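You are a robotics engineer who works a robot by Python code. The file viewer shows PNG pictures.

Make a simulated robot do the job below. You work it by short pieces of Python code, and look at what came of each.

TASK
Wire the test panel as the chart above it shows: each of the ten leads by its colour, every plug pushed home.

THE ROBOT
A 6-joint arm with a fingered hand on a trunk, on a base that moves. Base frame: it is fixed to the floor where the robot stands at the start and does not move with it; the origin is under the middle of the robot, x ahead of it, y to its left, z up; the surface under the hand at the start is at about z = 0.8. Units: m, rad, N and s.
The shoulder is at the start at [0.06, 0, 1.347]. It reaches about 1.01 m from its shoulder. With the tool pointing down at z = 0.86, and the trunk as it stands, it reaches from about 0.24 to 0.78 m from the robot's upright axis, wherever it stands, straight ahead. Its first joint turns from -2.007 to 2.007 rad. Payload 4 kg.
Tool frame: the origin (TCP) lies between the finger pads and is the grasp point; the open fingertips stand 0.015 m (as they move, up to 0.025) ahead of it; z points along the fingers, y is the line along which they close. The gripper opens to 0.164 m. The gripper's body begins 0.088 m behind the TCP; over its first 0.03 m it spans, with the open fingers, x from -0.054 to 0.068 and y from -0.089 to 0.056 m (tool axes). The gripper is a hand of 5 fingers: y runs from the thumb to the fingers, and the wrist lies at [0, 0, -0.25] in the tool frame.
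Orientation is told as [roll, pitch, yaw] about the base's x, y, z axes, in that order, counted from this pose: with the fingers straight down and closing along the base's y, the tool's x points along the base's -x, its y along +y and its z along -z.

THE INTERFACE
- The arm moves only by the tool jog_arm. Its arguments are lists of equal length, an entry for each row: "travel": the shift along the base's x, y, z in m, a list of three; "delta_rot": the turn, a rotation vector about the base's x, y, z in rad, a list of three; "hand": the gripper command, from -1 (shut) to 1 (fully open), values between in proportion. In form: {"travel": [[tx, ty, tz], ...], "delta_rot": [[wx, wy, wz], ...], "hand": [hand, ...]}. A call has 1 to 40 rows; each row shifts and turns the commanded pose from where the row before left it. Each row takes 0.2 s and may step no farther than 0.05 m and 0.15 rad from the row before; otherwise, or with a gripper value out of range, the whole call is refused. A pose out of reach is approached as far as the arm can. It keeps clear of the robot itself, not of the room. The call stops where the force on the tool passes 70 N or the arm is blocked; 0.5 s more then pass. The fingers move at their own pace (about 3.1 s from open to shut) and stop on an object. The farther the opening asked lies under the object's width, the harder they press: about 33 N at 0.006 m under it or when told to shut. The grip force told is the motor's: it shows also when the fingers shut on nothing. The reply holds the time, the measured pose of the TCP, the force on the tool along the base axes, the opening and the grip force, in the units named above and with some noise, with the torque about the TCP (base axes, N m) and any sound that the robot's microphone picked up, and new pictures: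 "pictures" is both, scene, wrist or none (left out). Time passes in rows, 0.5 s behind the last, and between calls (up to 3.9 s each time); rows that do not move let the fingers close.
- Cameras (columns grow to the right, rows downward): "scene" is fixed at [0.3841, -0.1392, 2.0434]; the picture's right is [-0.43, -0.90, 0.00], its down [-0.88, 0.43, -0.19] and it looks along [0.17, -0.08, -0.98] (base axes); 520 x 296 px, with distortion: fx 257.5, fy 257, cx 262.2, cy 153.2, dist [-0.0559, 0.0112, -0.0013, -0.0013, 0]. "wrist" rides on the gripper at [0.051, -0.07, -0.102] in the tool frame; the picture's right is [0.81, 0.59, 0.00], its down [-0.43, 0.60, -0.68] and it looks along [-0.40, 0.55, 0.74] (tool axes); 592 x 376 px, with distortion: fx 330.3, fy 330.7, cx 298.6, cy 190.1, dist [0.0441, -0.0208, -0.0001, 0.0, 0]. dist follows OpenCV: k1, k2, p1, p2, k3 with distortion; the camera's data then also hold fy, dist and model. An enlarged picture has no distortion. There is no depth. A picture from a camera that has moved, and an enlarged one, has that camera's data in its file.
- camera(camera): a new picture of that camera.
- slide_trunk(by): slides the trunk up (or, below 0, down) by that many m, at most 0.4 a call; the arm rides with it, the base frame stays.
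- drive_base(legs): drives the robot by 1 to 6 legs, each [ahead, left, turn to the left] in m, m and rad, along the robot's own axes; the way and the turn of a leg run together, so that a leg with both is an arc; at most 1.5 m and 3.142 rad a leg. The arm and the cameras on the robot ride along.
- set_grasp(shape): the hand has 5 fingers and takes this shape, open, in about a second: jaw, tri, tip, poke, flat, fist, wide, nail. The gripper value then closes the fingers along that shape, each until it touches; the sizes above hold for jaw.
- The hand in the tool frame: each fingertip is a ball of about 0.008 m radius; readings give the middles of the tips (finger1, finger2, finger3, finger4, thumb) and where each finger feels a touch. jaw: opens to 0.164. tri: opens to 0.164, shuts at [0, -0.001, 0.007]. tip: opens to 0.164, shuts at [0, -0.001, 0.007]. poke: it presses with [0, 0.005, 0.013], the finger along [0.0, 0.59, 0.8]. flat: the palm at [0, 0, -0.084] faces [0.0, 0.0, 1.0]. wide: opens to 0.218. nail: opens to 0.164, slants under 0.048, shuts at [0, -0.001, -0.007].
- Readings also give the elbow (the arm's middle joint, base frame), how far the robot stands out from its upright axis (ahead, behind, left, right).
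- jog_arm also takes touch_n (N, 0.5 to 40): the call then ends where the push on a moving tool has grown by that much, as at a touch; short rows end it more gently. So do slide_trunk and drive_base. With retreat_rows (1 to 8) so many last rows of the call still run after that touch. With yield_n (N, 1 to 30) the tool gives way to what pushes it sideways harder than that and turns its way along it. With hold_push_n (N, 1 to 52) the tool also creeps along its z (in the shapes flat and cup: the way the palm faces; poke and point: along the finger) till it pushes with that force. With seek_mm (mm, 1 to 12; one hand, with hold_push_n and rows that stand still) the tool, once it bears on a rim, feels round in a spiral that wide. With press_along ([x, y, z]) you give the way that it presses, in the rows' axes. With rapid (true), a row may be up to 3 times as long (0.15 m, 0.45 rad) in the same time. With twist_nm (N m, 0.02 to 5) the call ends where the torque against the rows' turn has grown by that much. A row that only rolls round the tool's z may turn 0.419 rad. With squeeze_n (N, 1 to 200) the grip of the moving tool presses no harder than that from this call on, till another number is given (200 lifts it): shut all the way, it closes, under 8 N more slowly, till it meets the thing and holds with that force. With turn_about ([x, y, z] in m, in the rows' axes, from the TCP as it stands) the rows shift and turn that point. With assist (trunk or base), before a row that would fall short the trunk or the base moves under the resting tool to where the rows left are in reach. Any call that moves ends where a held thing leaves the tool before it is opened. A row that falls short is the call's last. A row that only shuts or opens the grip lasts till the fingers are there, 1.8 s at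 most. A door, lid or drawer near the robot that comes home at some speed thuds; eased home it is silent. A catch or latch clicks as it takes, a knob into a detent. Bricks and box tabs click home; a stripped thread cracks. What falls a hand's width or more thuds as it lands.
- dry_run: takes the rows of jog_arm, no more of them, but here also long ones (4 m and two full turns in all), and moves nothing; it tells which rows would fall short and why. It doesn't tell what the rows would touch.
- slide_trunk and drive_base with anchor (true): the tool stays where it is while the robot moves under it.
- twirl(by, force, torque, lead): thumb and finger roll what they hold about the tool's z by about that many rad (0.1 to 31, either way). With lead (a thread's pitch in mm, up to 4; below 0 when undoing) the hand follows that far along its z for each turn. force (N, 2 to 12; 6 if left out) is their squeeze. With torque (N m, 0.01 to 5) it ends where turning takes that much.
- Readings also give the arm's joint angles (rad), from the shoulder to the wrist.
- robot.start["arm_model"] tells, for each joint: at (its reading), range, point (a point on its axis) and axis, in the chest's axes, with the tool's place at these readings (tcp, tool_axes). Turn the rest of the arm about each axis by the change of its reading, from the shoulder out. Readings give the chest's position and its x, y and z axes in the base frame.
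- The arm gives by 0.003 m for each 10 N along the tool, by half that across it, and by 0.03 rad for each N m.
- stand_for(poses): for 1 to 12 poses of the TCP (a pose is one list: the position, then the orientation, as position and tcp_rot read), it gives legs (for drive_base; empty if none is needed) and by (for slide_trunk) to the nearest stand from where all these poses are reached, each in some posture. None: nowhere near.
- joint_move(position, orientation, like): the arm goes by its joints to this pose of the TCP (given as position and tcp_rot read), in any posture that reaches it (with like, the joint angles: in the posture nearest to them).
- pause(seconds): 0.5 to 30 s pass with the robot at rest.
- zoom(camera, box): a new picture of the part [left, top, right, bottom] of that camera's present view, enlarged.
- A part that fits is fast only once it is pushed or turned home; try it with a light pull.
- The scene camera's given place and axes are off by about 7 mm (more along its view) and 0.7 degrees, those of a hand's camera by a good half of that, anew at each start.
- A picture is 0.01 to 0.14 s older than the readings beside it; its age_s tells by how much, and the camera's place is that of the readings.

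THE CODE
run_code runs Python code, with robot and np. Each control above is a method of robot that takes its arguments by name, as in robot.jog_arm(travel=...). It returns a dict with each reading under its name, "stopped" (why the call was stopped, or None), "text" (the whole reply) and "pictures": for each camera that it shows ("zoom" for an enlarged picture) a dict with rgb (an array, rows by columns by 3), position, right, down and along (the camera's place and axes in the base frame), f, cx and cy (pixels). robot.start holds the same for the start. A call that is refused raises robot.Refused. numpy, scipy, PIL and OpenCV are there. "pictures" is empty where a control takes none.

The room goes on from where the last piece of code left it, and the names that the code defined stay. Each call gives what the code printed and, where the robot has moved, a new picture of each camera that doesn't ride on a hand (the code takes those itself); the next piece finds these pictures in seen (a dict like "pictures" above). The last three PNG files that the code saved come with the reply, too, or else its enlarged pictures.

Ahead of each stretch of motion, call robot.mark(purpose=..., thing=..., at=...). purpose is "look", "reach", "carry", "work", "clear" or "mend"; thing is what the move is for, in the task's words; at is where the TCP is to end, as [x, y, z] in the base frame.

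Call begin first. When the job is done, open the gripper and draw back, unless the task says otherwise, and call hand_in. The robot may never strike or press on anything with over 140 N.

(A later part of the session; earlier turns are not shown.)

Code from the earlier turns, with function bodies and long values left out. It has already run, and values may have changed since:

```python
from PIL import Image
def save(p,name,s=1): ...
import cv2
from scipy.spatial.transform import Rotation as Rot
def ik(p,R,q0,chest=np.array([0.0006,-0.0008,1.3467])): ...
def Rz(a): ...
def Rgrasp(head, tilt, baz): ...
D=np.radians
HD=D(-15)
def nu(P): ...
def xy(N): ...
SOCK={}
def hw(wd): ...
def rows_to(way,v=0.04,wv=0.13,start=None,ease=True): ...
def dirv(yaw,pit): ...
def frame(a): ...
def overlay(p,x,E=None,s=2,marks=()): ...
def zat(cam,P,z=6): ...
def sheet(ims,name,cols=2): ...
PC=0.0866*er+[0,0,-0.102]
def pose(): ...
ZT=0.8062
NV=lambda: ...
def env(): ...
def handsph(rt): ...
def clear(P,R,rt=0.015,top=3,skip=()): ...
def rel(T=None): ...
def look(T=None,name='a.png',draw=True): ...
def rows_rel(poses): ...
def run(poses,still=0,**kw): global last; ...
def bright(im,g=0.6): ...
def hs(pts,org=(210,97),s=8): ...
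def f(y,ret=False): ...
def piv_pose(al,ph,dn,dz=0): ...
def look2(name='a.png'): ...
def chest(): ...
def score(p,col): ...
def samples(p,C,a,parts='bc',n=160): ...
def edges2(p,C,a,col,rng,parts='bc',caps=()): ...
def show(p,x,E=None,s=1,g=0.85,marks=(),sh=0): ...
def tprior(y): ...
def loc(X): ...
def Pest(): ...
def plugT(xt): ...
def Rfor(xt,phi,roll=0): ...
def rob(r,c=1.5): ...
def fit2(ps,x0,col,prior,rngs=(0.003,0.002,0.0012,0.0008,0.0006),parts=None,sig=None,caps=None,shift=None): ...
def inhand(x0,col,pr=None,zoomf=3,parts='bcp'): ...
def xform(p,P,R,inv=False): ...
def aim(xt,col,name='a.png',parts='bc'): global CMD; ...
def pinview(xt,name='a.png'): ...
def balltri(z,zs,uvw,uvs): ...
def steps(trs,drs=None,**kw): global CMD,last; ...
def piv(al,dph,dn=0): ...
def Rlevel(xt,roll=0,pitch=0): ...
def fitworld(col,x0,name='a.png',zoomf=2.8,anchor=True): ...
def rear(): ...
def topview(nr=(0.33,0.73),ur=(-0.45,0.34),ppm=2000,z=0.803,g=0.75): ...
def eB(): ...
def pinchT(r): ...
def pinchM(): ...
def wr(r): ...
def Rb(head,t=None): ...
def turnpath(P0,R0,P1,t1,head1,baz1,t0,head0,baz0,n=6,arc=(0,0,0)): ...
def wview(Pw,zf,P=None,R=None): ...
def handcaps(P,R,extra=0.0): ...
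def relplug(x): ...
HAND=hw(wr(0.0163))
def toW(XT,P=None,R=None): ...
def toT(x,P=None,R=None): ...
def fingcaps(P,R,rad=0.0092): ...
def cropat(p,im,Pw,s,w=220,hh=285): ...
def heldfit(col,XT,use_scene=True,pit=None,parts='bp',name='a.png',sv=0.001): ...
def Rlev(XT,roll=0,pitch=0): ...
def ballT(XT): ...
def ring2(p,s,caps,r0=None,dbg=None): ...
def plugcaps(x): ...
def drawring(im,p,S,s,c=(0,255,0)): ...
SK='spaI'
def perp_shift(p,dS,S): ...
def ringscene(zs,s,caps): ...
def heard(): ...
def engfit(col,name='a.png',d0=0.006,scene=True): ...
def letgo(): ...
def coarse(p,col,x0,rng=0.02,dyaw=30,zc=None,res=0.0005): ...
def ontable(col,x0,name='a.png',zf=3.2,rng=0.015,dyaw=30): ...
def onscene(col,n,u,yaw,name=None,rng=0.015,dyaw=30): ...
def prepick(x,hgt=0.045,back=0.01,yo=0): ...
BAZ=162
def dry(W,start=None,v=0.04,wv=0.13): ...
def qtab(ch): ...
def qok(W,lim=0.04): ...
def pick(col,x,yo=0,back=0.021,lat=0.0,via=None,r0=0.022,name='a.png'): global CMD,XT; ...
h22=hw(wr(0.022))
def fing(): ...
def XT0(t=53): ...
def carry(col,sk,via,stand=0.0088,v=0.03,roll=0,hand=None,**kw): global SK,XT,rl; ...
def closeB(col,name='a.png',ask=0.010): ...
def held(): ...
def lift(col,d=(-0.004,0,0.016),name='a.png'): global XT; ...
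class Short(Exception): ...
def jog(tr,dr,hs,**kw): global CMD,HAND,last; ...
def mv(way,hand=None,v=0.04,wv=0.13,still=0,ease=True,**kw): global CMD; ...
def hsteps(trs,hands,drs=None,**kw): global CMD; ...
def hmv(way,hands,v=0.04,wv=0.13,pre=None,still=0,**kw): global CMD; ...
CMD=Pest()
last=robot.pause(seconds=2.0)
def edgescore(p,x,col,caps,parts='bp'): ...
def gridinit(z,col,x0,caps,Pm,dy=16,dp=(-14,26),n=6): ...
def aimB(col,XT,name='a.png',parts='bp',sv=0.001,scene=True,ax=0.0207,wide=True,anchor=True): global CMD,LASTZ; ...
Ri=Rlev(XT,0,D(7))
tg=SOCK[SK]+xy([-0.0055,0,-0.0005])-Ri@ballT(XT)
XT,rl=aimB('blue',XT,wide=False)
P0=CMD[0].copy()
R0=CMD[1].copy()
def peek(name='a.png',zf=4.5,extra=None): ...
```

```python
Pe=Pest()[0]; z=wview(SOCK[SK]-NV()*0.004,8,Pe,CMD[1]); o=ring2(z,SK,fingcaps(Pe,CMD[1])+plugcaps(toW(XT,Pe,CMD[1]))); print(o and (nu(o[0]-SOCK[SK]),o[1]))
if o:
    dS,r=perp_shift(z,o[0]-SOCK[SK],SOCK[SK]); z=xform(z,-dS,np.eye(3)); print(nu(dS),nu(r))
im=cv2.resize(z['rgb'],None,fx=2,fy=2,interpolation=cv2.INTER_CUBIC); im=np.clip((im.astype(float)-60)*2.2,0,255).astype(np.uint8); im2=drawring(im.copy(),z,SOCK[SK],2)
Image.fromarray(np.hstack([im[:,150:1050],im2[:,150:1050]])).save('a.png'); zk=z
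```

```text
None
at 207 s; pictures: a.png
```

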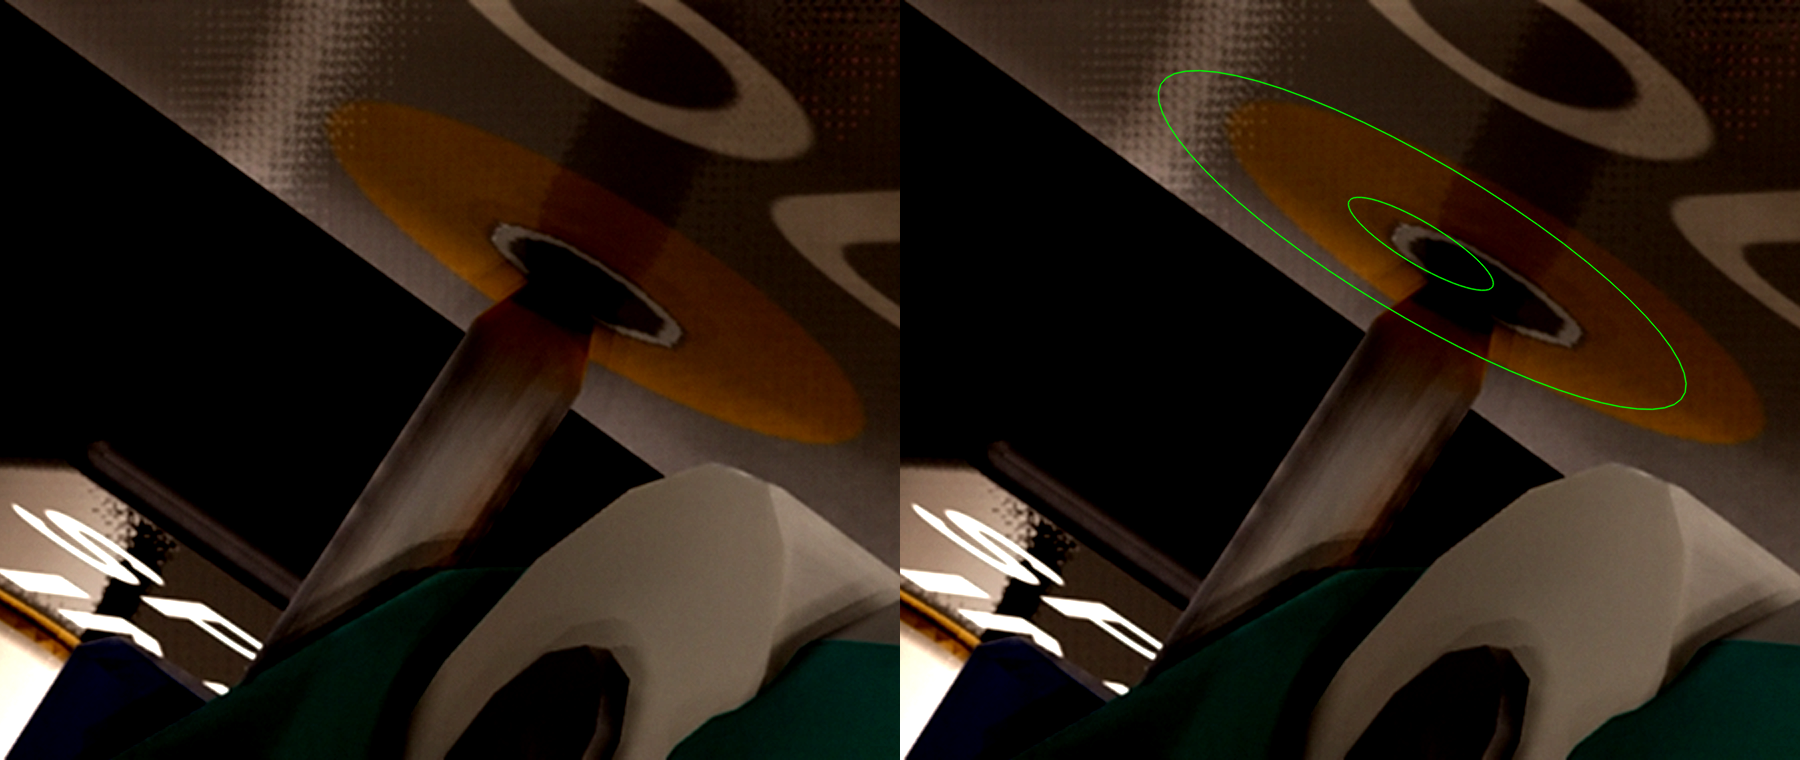

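```python
Rp=Rb(HD); pm=pinchM(); tg=xy([0.575,-0.102,0.826])-Rp@pm
Rm=Rgrasp(HD,D(36),BAZ)
W=[(CMD[0]+xy([-0.012,0,-0.003]),Rgrasp(HD,D(32),BAZ)),(CMD[0]+xy([-0.04,0.008,-0.04]),Rm),(tg+[0,0,0.04],Rp),(tg,Rp)]
robot.mark(purpose='mend',thing='blue lead, first plug: set it down to grip it anew',at=list(tg))
mv(W,v=0.03,wv=0.08); fing()
z=wview(CMD[0]+CMD[1]@pm+NV()*0.02,2.2); save(z,'a.png',2)
Image.fromarray(topview((0.36,0.73),(-0.25,0.25),2500)).save('b.png')
```

```text
t 209.8 nu [ 0.5777 -0.1008  0.8356] err [-2.1  1.5 -1.1] F [0.5 0.1 0.2] stop None []
r [13.9 12.9 13.4 12.8 13.1] z [3.3 3.1 4.1 3.9 3.8] pair gap 17.2 w 0.0199 g 5.1 touch(fwd,left,up) 3:[ 5.1 -4.4 -3.1] 4:[ 2.7  4.9 -2.7]
at 214 s; pictures: scene, a.png, b.png
```

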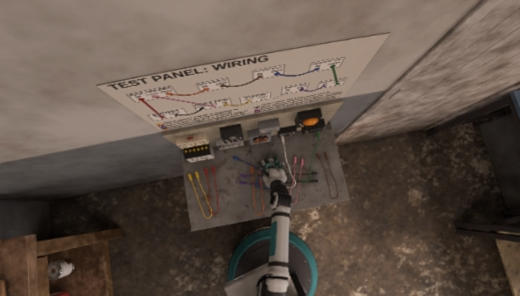

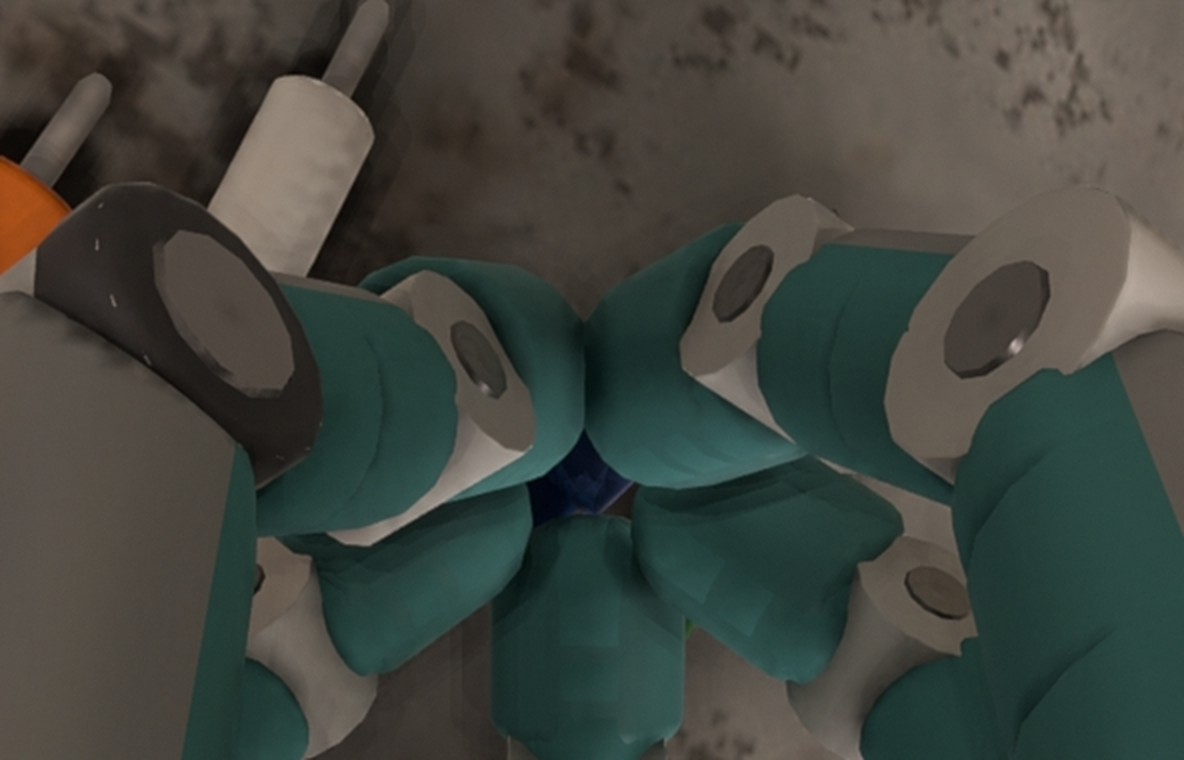

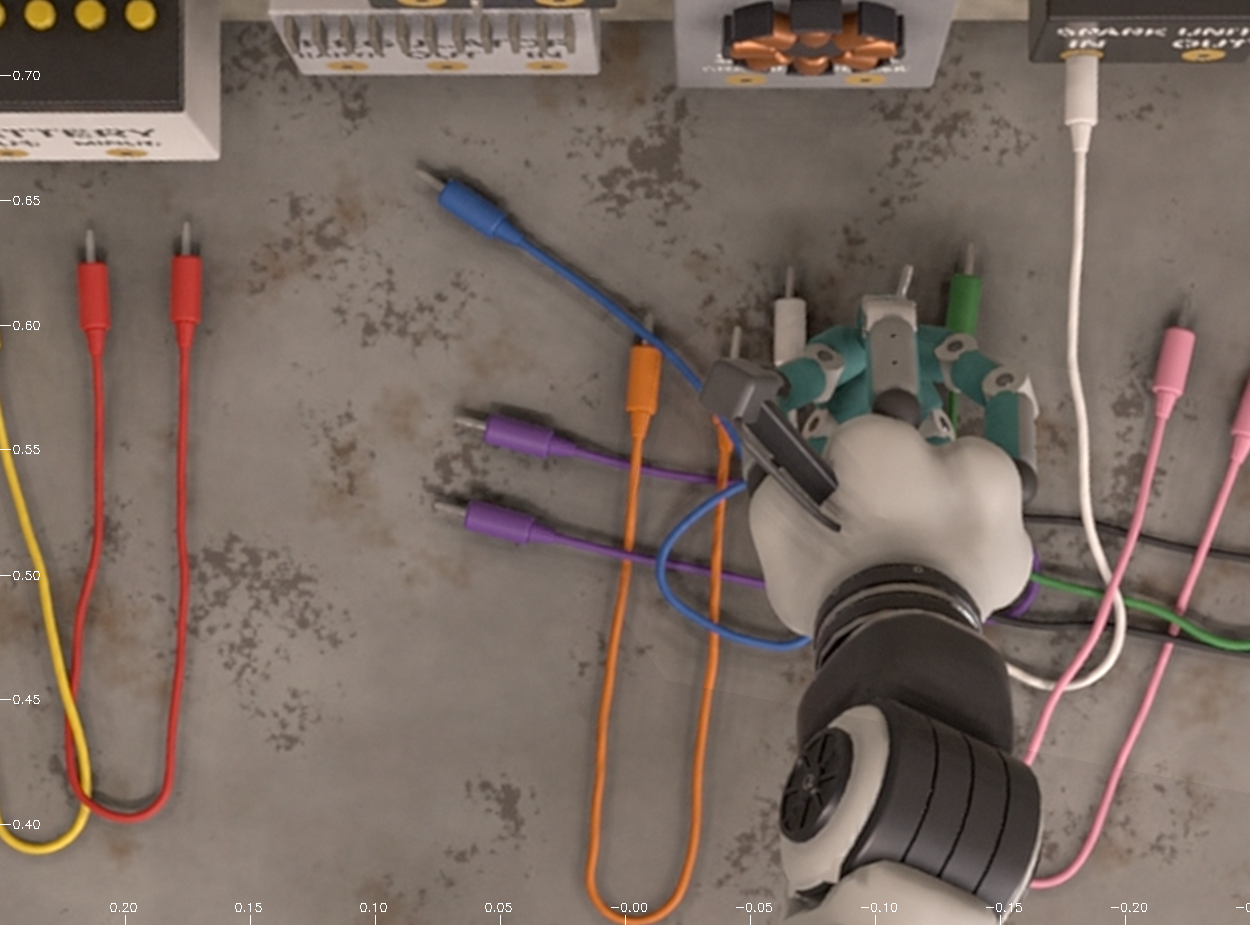

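```python
hsteps([[0,0,-0.004]]*2+[[0,0,-0.002]]*7,[HAND]*9,touch_n=2.5); fing()
hsteps([[0,0,0.003],[0,0,0.005],[0,0,0.002],[0,0,0]],[h22]*4); fing()
x0=np.r_[CMD[0]+CMD[1]@pinchM()+NV()*0.024,HD-D(10),0]; x0[2]=ZT
xg,im=ontable('blue',x0,'a.png',rng=0.015,dyaw=30); print(relplug(xg))
```

```text
t 217.9 nu [ 0.5781 -0.1016  0.8211] F [0.1 0.1 1.8] stop stopped in row 8: the force on the tool changed by as much a []
r [13.5 12.9 13.4 11.6 11.8] z [3.5 3.1 4.1 2.8 3.7] pair gap 16.8 w 0.019 g 5.4 touch(fwd,left,up) 3:[ 4.8 -3.7 -5.5]
t 219.0 nu [ 0.5785 -0.1017  0.8305] F [ 0.6 -0.7  0.5] stop None []
r [22.1 20.9 23.  22.5 22.1] z [5.8 6.8 6.7 5.9 7.1] pair gap 27.8 w 0.0277 g 0.1 touch(fwd,left,up) 
blue nu [ 0.5881 -0.1106  0.807 ] d [-6.  -8.8  0.8] yaw -30.5 pitch -2.5 [55] 0.65 [0.1 0.2 0.4 0.4 1.5]
[-19.9  -1.6   6.4]
at 219 s; pictures: scene, a.png
```

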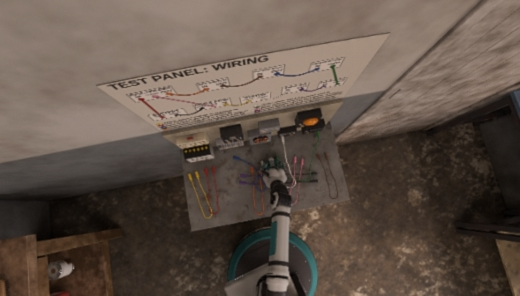

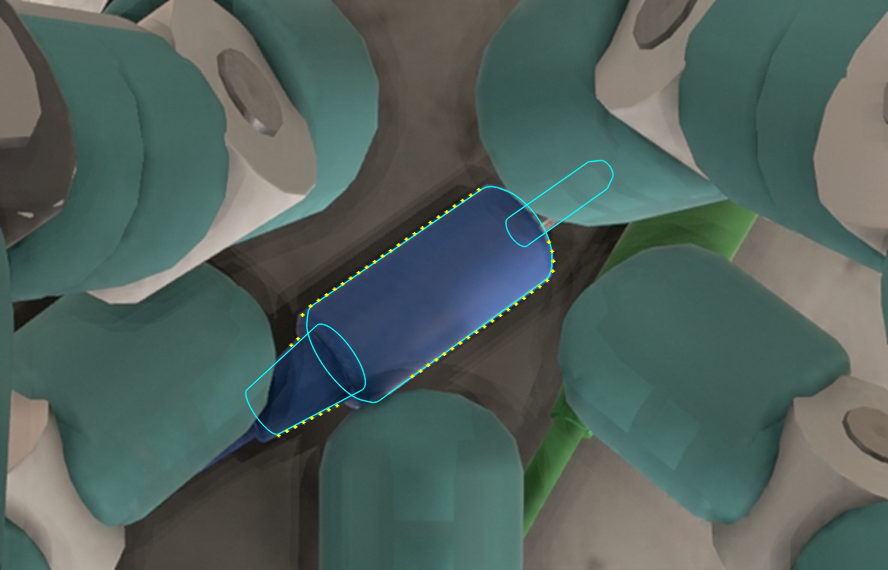

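```python
w=robot.camera(camera='wrist')['pictures']['wrist']; z=wview(xg[:3]-dirv(xg[3],0)*0.035,1.6); Image.fromarray(bright(overlay(z,None,None,2.5),0.7)).save('a.png')
```

```text
at 220 s; pictures: a.png
```

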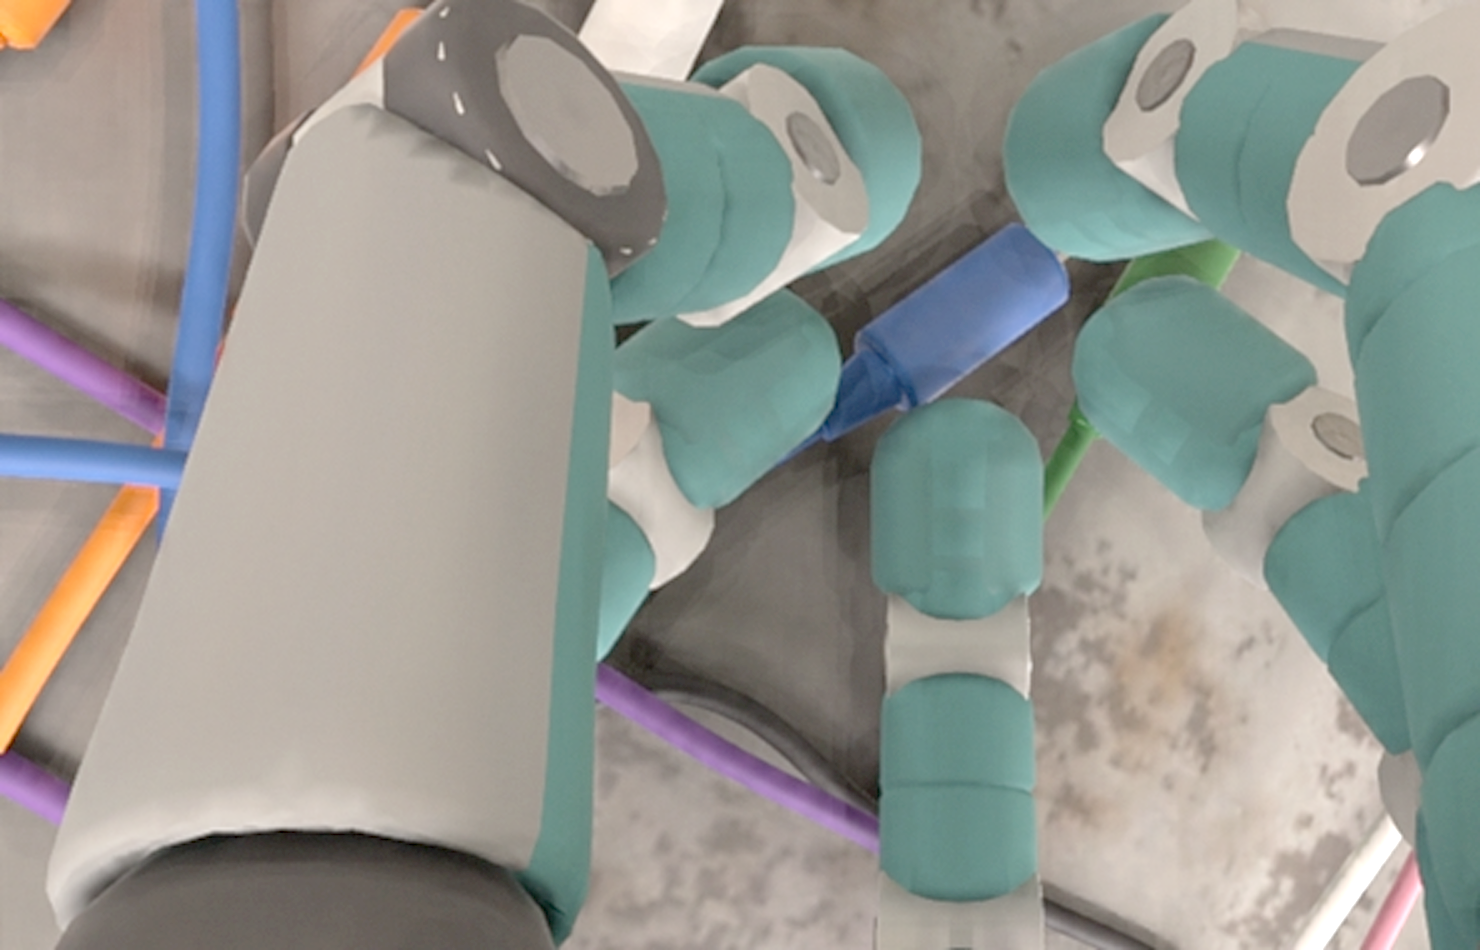

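```python
def descend(x,yo=0,back=0.0238,lat=0.0,via=None,r0=0.022,t=45):
    a=dirv(x[3],0); l=frame(a)[0]; R=Rb(x[3]+yo,t); pp=x[:3]-a*back+l*lat; pp[2]=0.8085; tcp=pp-R@pinchT(r0)
    if via is None: via=[np.array([0,0,0.016])-a*0.002] if CMD[0][2]-tcp[2]>0.02 else []
    W=[(tcp+v,R) for v in via]+[(tcp+[0,0,0.005],R)]
    tr,dr,ps=rows_to(W,0.005,0.08,start=CMD,ease=False); tr+=[[0,0,-0.0025]]*2+[[0,0,-0.002]]*3; dr+=[[0,0,0]]*5
    hsteps(tr,[hw(wr(r0))]*len(tr),dr,touch_n=3.5)
    pz=(CMD[0]+CMD[1]@pinchM()); print('pinch z',round(pz[2],4),'rel',relplug(x)); fing()
    return bool(last['stopped']) and pz[2]<0.8112
robot.mark(purpose='mend',thing='blue lead, first plug: grip it anew',at=list(xg[:3]-dirv(xg[3],0)*0.018+[0,0,0.016]))
ok=descend(xg,0,t=41,via=[np.array([0,0,0.008])])
x1,im=ontable('blue',xg,'a.png',rng=0); print(relplug(x1))
```

```text
t 222.9 nu [ 0.5756 -0.1034  0.8255] F [ 0.  -0.5  2.3] stop stopped in row 13: the force on the tool changed by as much  []
pinch z 0.8094 rel [-23.7   0.2   2.4]
r [22.  20.9 21.7 22.5 22.1] z [5.8 6.8 6.2 5.9 7.1] pair gap 26.7 w 0.0283 g 0.1 touch(fwd,left,up) 3:[ -1.4 -12.8  -8.6] 4:[-1.9 11.7 -9.1]
blue nu [ 0.5871 -0.113   0.807 ] d [-1.  -2.4  0.1] yaw -46.2 pitch -3.1 [56] 0.41 [0.1 0.2 0.4 0.5 1.5]
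[-23.9  -3.8   2.3]
at 223 s; pictures: scene, a.png
```

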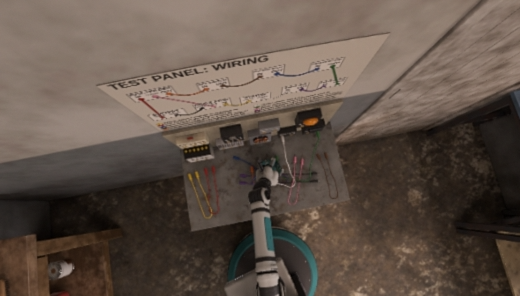

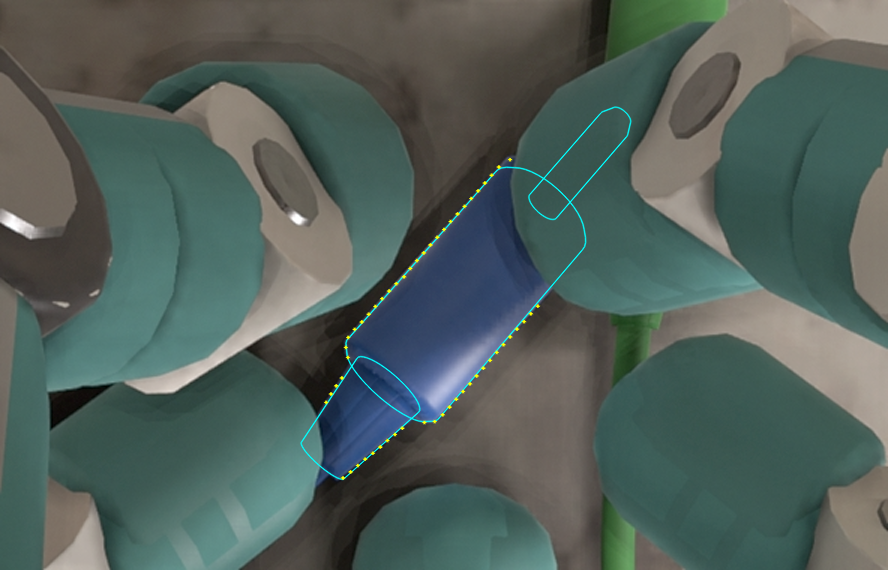

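```python
dR=Rz(D(-6)); Pm=CMD[0]+CMD[1]@pinchM(); sh_=(Pm+dR@(CMD[0]-Pm))-CMD[0]+frame(dirv(xg[3],0))[0]*0.001
hsteps([sh_+[0,0,-0.002],[0,0,-0.0018],[0,0,0]],[hw(wr(0.0187)),hw(wr(0.0165)),hw(wr(0.0165))],[[0,0,D(-6)],[0,0,0],[0,0,0]]); fing()
x1,im=ontable('blue',x1,'a.png',rng=0.005,dyaw=15); print(relplug(x1))
```

```text
t 224.0 nu [ 0.5755 -0.1016  0.8208] F [-0.3 -0.3 -0.4] stop None []
r [12.1 12.9 13.1 13.3 13.7] z [3.8 3.2 3.2 3.1 4.6] pair gap 16.1 w 0.022 g 4.9 touch(fwd,left,up) 
blue nu [ 0.5828 -0.1154  0.8064] d [-4.4 -2.4 -0.6] yaw -61.2 pitch -1.1 [0] None [ 5.   5.   0.4 17.2  1.7]
[-20.9  -1.9   5.1]
at 224 s; pictures: scene, a.png
```

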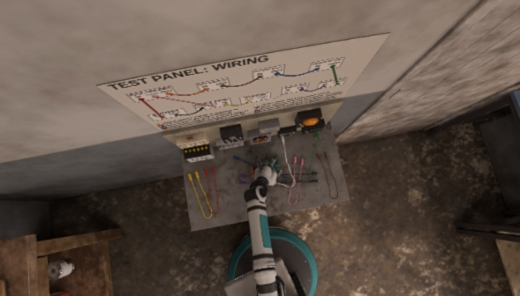

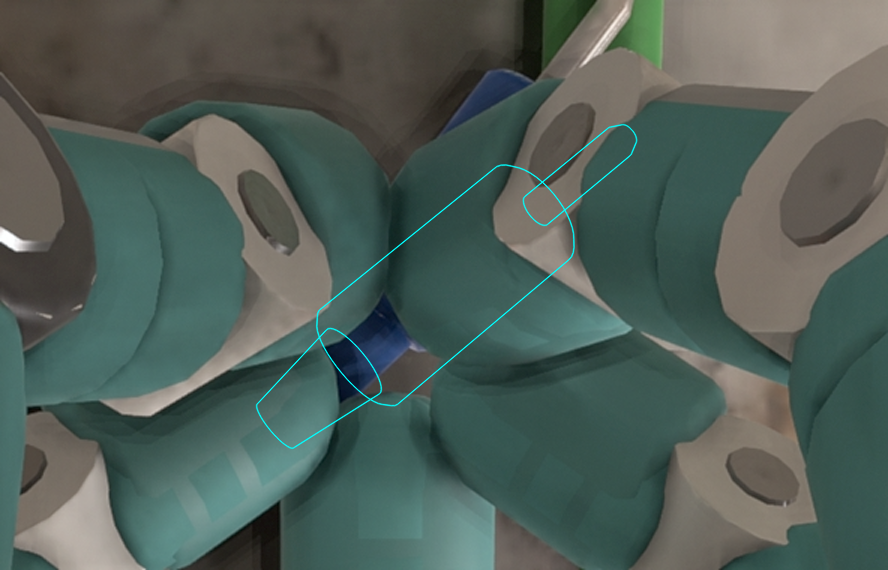

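```python
a_=dirv(HD-D(36),0)
hsteps([[0,0,0.006],np.array([0,0,0.010])-a_*0.003,np.array([0,0,0.008])-a_*0.003,[0,0,0]],[hw(0.03),hw(0.046),hw(0.046),hw(0.046)]); fing()
x0=np.r_[xy([0.592,-0.118,ZT]),HD-D(50),0]
xg,im=ontable('blue',x0,'a.png',zf=2.4,rng=0.015,dyaw=24); print(relplug(xg))
w=robot.camera(camera='wrist')['pictures']['wrist']; save(w,'b.png',2)
```

```text
t 226.2 nu [ 0.5703 -0.099   0.8449] F [0.5 0.1 0.4] stop None []
r [32.1 30.7 30.9 31.4 30.6] z [6.2 7.3 6.8 6.6 6.4] pair gap 36.2 w 0.0463 g 0.0 touch(fwd,left,up) 
blue nu [ 0.5936 -0.1193  0.8073] d [ 1.6 -1.3  1.1] yaw -48.1 pitch -3.2 [71] 0.96 [0.1 0.2 0.4 0.5 1.6]
[-45.1  -6.6  15.9]
at 226 s; pictures: scene, a.png, b.png
```

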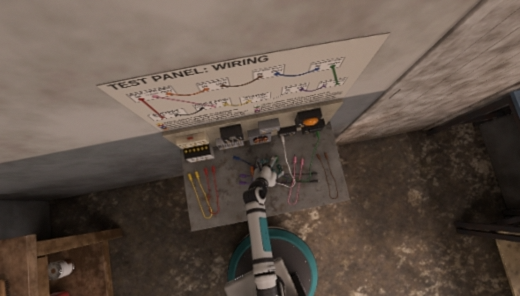

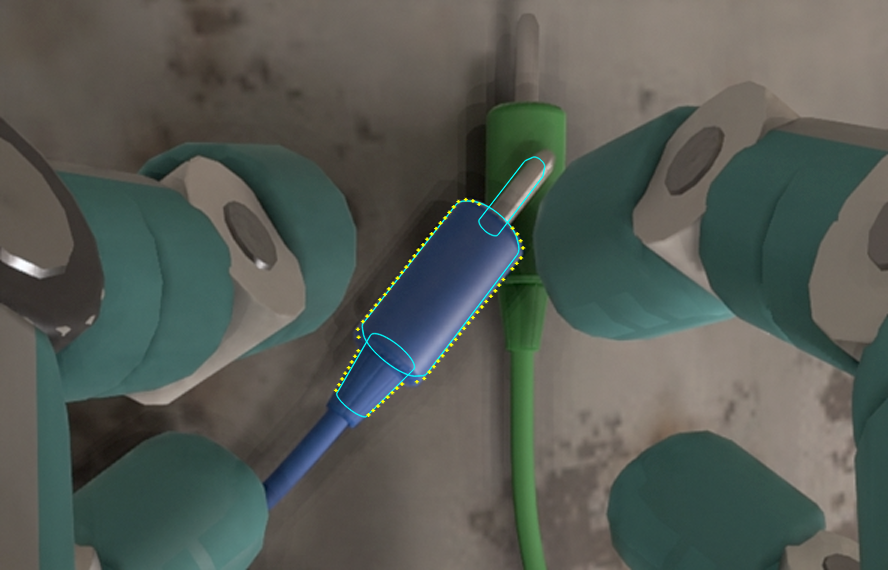

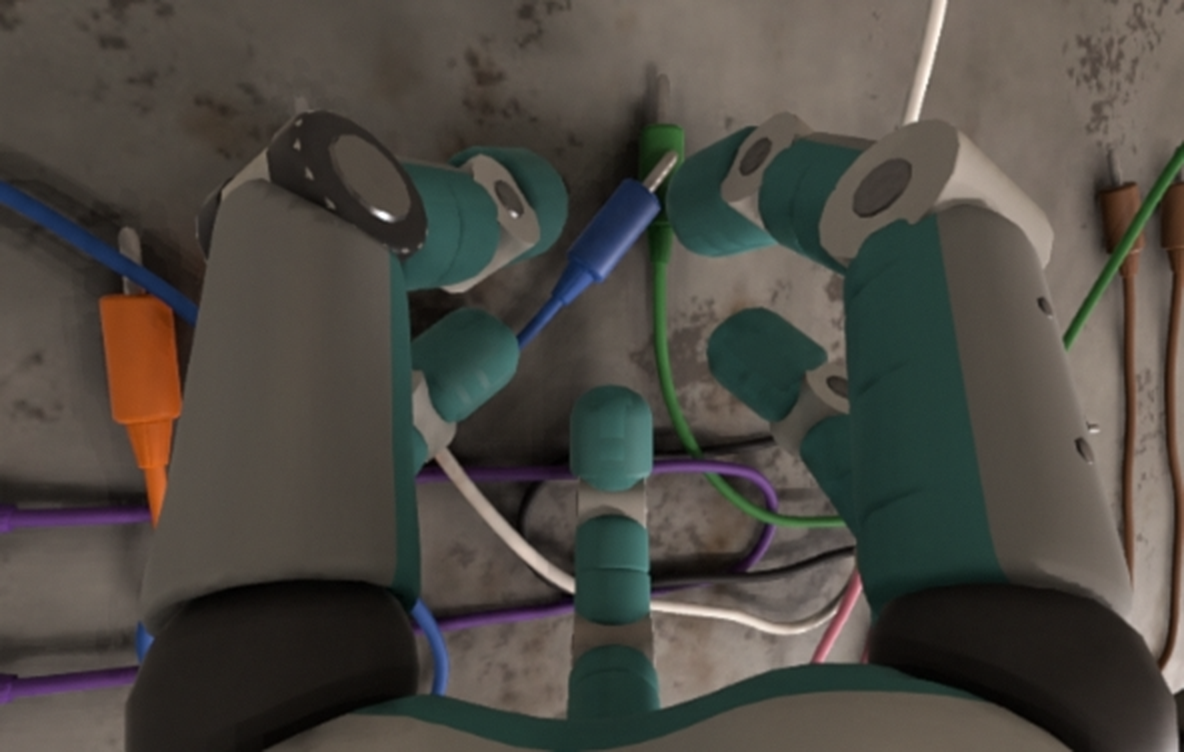

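```python
xb2,_=onscene('blue',0.647,0.06,55,'a.png')
for yo in (0,-4):
    pp,Rp=prepick(xb2,0.002,0.002,D(yo)); print(yo,clear(pp,Rp,0.022,3),np.round(ik(pp,Rp,np.array([0.4,0.2,0,1.7,0.7,1.2,0.3]),chest())[0],2))
pp,Rp=prepick(xb2,0.03,0.018); print(clear(pp,Rp,0.029,3),np.round(ik(pp,Rp,np.array([0.4,0.2,0,1.7,0.7,1.2,0.3]),chest())[0],2))
XTn=np.r_[eB()*0.0105+[0,0,0.005],0,0,0]; an=-eB()*np.cos(D(50))+np.array([0,0,np.sin(D(50))]); XTn[:3]+=an*0.0205; XTn[3:]=an
def domeclear(P,R,rt=0.0115):
    c,rad,nm=handsph(rt); X=nu(P+c@R.T); C=np.array([0.6871,-0.271,1.0675]); ax=np.array([0.020,0.025,0.024]); d=X-C
    k=np.linalg.norm(d/ax,axis=1); dist=np.linalg.norm(d,axis=1)*(1-1/k)-rad; return round(dist.min()*1000,1),nm[dist.argmin()]
for ro in (-25,-15,0,15):
    R=Rlev(XTn,D(ro)); print('roll',ro,[domeclear(SOCK['lampI']-NV()*d-R@(eB()*0.0105+[0,0,0.005]),R) for d in (0.040,0.030)],nu(R@PC))
zs=zat('scene',SOCK['lampI']+[0,0,0.04],6); save(zs,'b.png',2)
```

```text
blue nu [0.6467 0.0595 0.8065] yaw 58.7 [74] 0.4 [0.2 0.1 0.4 0.4 1.7]
0 [(-0.7, 'table', 'f3.0'), (5.3, 'reg', 'f2.2'), (18.0, 'sta', 'f2.2')] [0.46 0.4  0.   1.43 0.82 1.15 0.37]
-4 [(-0.7, 'table', 'f3.0'), (8.3, 'reg', 'f2.2'), (18.2, 'sta', 'f2.2')] [0.45 0.37 0.   1.47 0.82 1.09 0.41]
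[(10.0, 'sta', 'f2.2'), (10.8, 'reg', 'f2.1'), (13.9, 'fins', 'f2.2')] [0.49 0.37 0.   1.39 0.8  1.21 0.39]
roll -25 [(np.float64(19.6), 'f2.1'), (np.float64(11.1), 'f2.1')] [-0.0331  0.0965  0.0866]
roll -15 [(np.float64(16.7), 'f1.1'), (np.float64(10.8), 'f1.1')] [-0.0331  0.08    0.102 ]
roll 0 [(np.float64(8.6), 'f1.1'), (np.float64(0.5), 'f1.1')] [-0.0331  0.0509  0.1192]
roll 15 [(np.float64(4.1), 'f1.1'), (np.float64(-5.1), 'f1.1')] [-0.0331  0.0183  0.1283]
at 226 s; pictures: a.png, b.png
```

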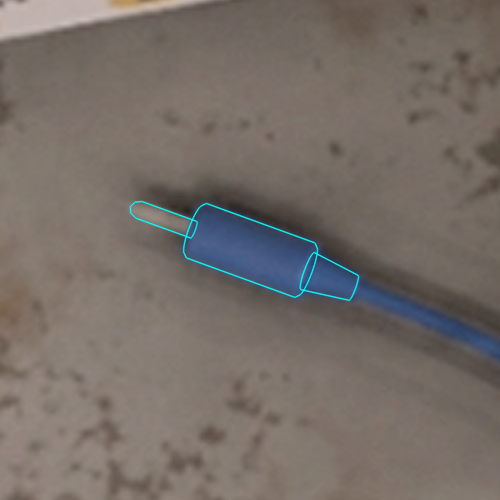

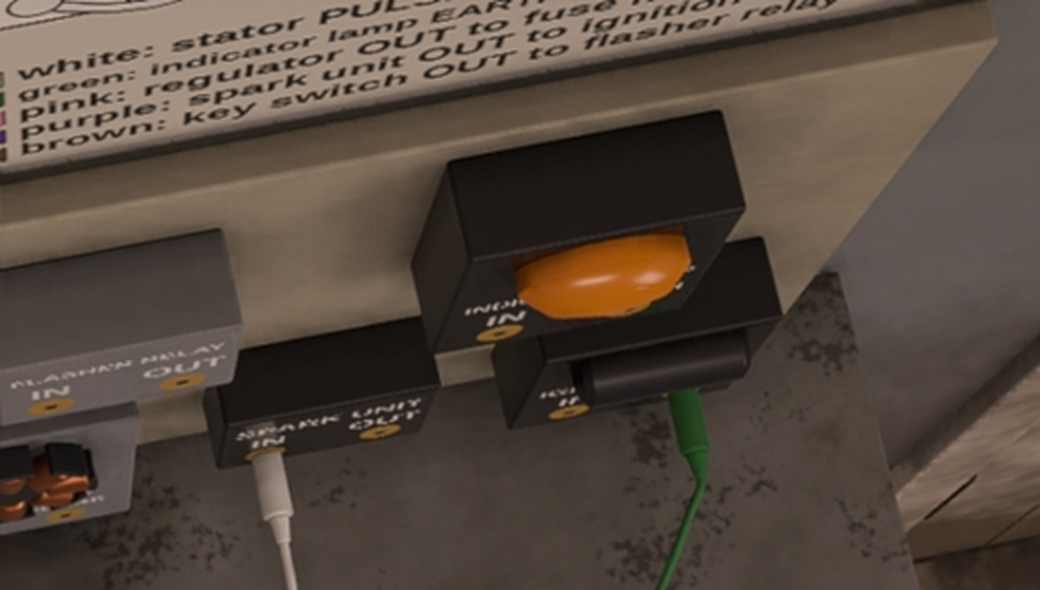

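```python
pp,Rp=prepick(xb2,0.03,0.018,D(-2))
W=[(xy([0.578,-0.05,0.872]),Rb(HD+D(5))),(pp,Rp)]
print(min(clear(P,R,0.031,1)[0] for P,R in rows_to(W,0.02,0.1,start=CMD)[2][3:]))
robot.mark(purpose='reach',thing='blue lead, the free plug',at=list(prepick(xb2,0.002,0.002)[0]))
hmv(W,[hw(0.044)],v=0.03,wv=0.14,still=1)
xg,im=ontable('blue',xb2,'a.png',rng=0.008,dyaw=9)
```

```text
(8.9, 'sta', 'f2.2')
t 229.4 nu [0.6297 0.0314 0.8524] err [-0.8 -0.9 -1.6] F [ 1.1 -0.2  0.9] stop None [] q [0.483, 0.353, 0.0, 1.421, 0.794, 1.182, 0.421]
blue nu [0.6469 0.0585 0.8064] d [ 0.2 -1.  -0. ] yaw 58.9 pitch -0.6 [57] 0.18 [0.2 0.1 0.4 0.5 1.6]
at 229 s; pictures: scene, a.png
```

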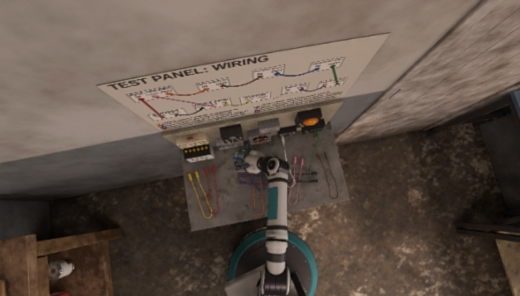

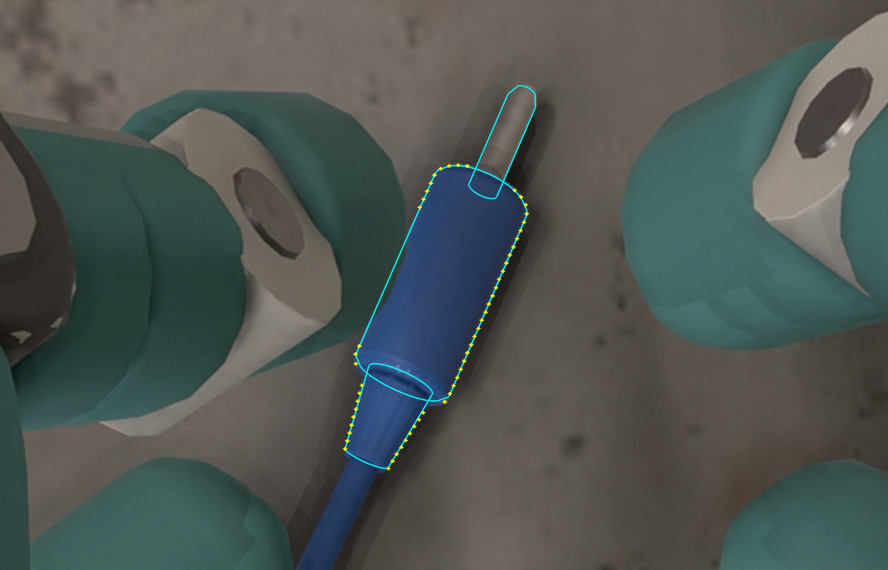

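```python
ok=descend(xg,D(-1),back=0.023)
x1,i1=ontable('blue',xg,None,rng=0); print(relplug(x1))
if ok and abs(relplug(x1)[1])<1.8:
    hsteps([[0,0,-0.0015],[0,0,0]],[hw(0.0166)]*2); fing()
    x2,i2=ontable('blue',x1,None,rng=0); print(relplug(x2)); sheet([i1,i2],'a.png')
else: Image.fromarray(i1).save('a.png')
```

```text
t 232.2 nu [0.6395 0.0458 0.8244] F [1.4 0.8 2.7] stop stopped in row 11: the force on the tool changed by as much  []
pinch z 0.8082 rel [-22.6  -0.1   1.7]
r [21.7 21.3 20.7 21.6 21.9] z [6.  5.9 5.5 6.2 7.2] pair gap 25.0 w 0.0283 g 0.1 touch(fwd,left,up) 3:[ -1.2 -11.7  -8.6] 4:[-1.8 12.6 -8.9]
blue nu [0.647  0.0585 0.8064] d [ 0.1  0.1 -0. ] yaw 59.0 pitch -0.7 [43] 0.13 [0.2 0.1 0.4 0.6 1.5]
[-22.7  -0.    1.8]
t 233.2 nu [0.6399 0.0464 0.8232] F [-1.6  0.  -0.1] stop None []
r [12.3 11.6 13.3 12.4 12.6] z [3.  4.3 4.1 3.3 3.7] pair gap 16.1 w 0.0193 g 4.7 touch(fwd,left,up) 3:[ 2.4 -5.4 -0.6] 4:[ 2.1  4.6 -1. ]
blue nu [0.6496 0.0598 0.8065] d [2.6 1.3 0.1] yaw 59.3 pitch -1.4 [10] 0.17 [0.3 0.1 0.4 0.9 1.6]
[-21.1   1.7   7. ]
at 233 s; pictures: scene, a.png
```

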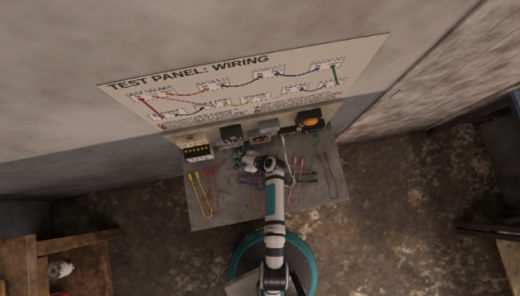

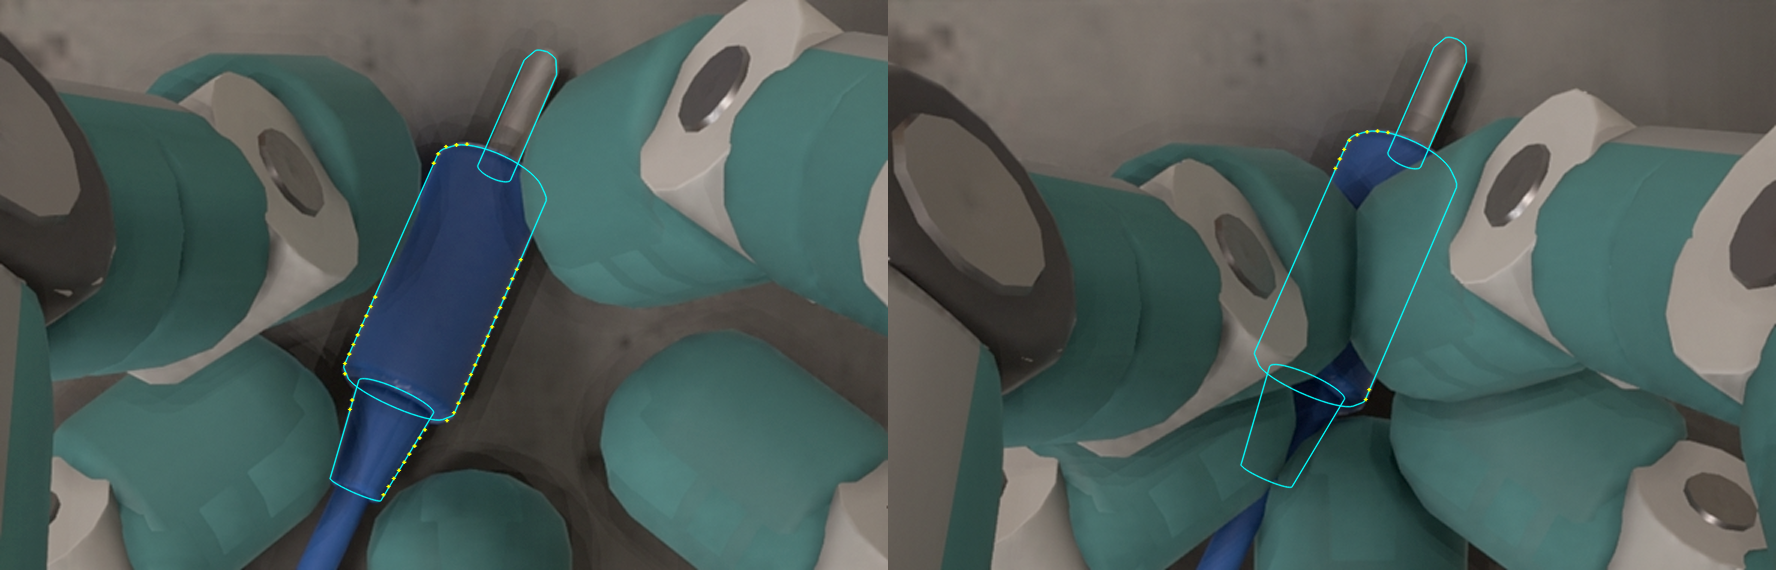

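```python
a_=dirv(xg[3],0); h20=hw(wr(0.0205))
hsteps([[0,0,0.002]+a_*0.001,[0,0,0.001]+a_*0.001,[0,0,0]],[h20]*3); fing()
x1,i1=ontable('blue',x2,None,rng=0); print(relplug(x1))
hsteps([[0,0,-0.0015]]*6,[h20]*6,touch_n=12); fing(); print(relplug(x1))
hsteps([[0,0,-0.002],[0,0,0]],[hw(0.010)]*2,squeeze_n=8); fing()
x2,i2=ontable('blue',x1,None,rng=0); print(relplug(x2)); sheet([i1,i2],'a.png')
```

```text
t 234.4 nu [0.6392 0.047  0.8255] F [ 0.3 -0.4  0.5] stop None []
r [20.4 19.9 20.5 20.9 20.8] z [6.5 7.1 6.4 5.9 5.6] pair gap 24.6 w 0.0256 g 0.0 touch(fwd,left,up) 
blue nu [0.6471 0.0581 0.8065] d [-2.5 -1.7 -0. ] yaw 57.1 pitch -1.1 [34] 0.14 [0.2 0.1 0.4 0.6 1.5]
[-21.1  -0.2   3. ]
t 236.2 nu [0.6396 0.0465 0.8226] F [-0.2 -1.2 10.1] stop None []
r [20.4 19.9 17.4 17.7 20.8] z [6.5 7.1 4.5 4.4 5.6] pair gap 24.0 w 0.0246 g 0.1 touch(fwd,left,up) 3:[ -0.5 -10.7 -10.5] 4:[ -1.1  10.7 -10.6]
[-19.8   0.1   3.9]
t 237.1 nu [0.6384 0.0453 0.8173] F [-1.4 -0.7  6.8] stop None []
r [11.9 12.6 11.8 11.9 13.2] z [5.2 5.2 6.1 3.9 5.5] pair gap 17.2 w 0.0138 g 8.6 touch(fwd,left,up) 3:[ 2.5 -6.8  1.3] 4:[-20.4  18.2  -9.8]
blue nu [0.6482 0.06   0.8064] d [ 1.1  1.9 -0. ] yaw 55.9 pitch -1.1 [11] 0.08 [0.4 0.2 0.4 2.3 1.7]
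[-19.9  -0.3   1.5]
at 237 s; pictures: scene, a.png
```

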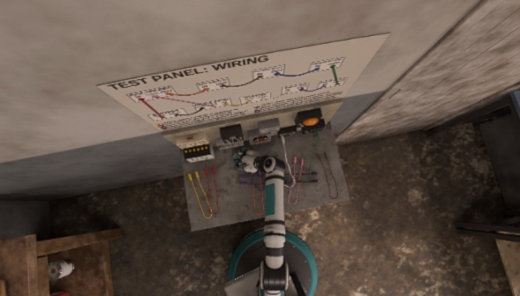

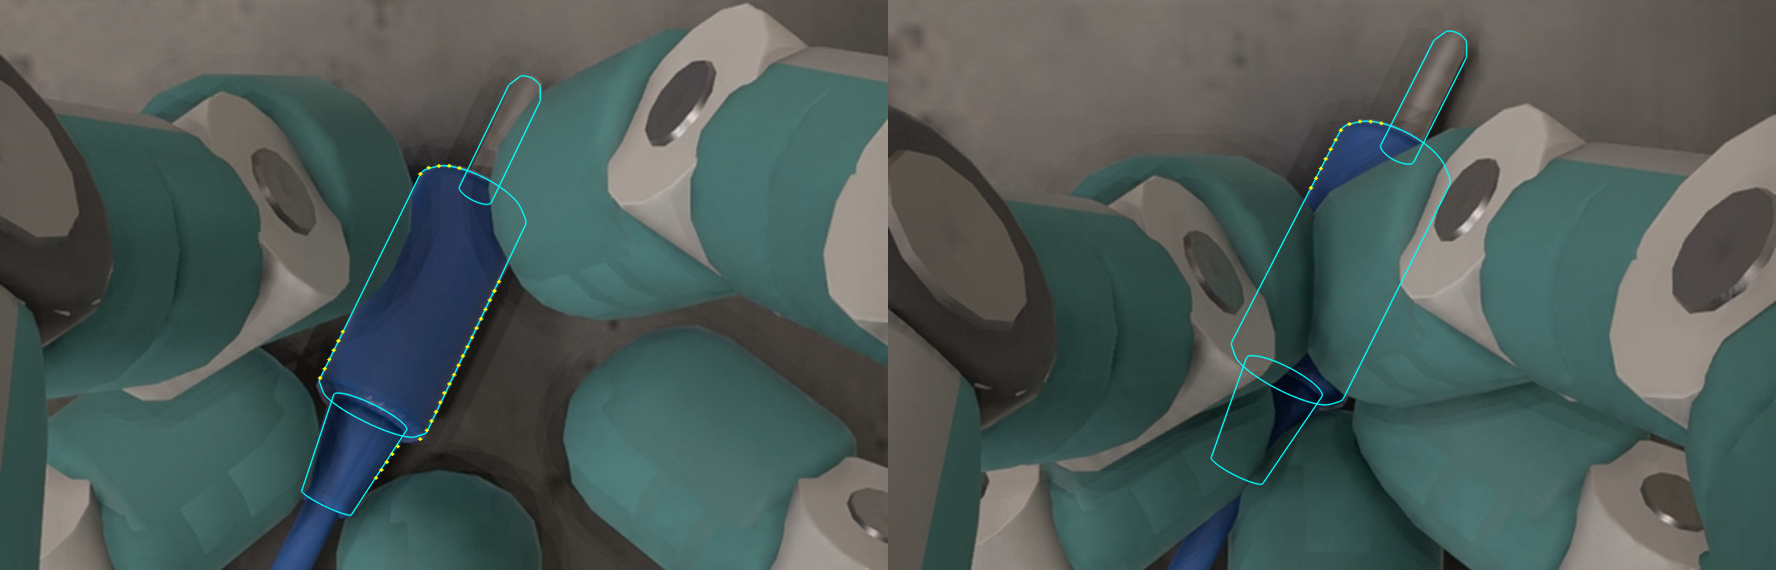

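```python
robot.mark(purpose='carry',thing='blue lead, the free plug, to indicator lamp IN',at=list(SOCK['lampI']-NV()*0.05))
ok=lift('blue',(-0.005,0,0.02))
```

```text
t 238.6 nu [0.6352 0.0467 0.8347] err [ 1.8  1.4 -2.6] F [-0.2  0.4  1. ] stop None []
r [10.  10.8 11.5 11.6 11.9] z [3.5 5.2 5.1 5.  5.8] pair gap 16.4 w 0.0121 g 7.7 touch(fwd,left,up) 3:[ 2.6 -5.8  1.1] 4:[2.9 6.6 0.6]
held: yaw 57.2 pitch -12.8 pinch [-21.6   0.6  -0.5] [32, 35] 0.44 [0.4 0.1 0.8 0.5 0.8] [0.3 2.5 0.3]
at 239 s; pictures: scene, a.png
```

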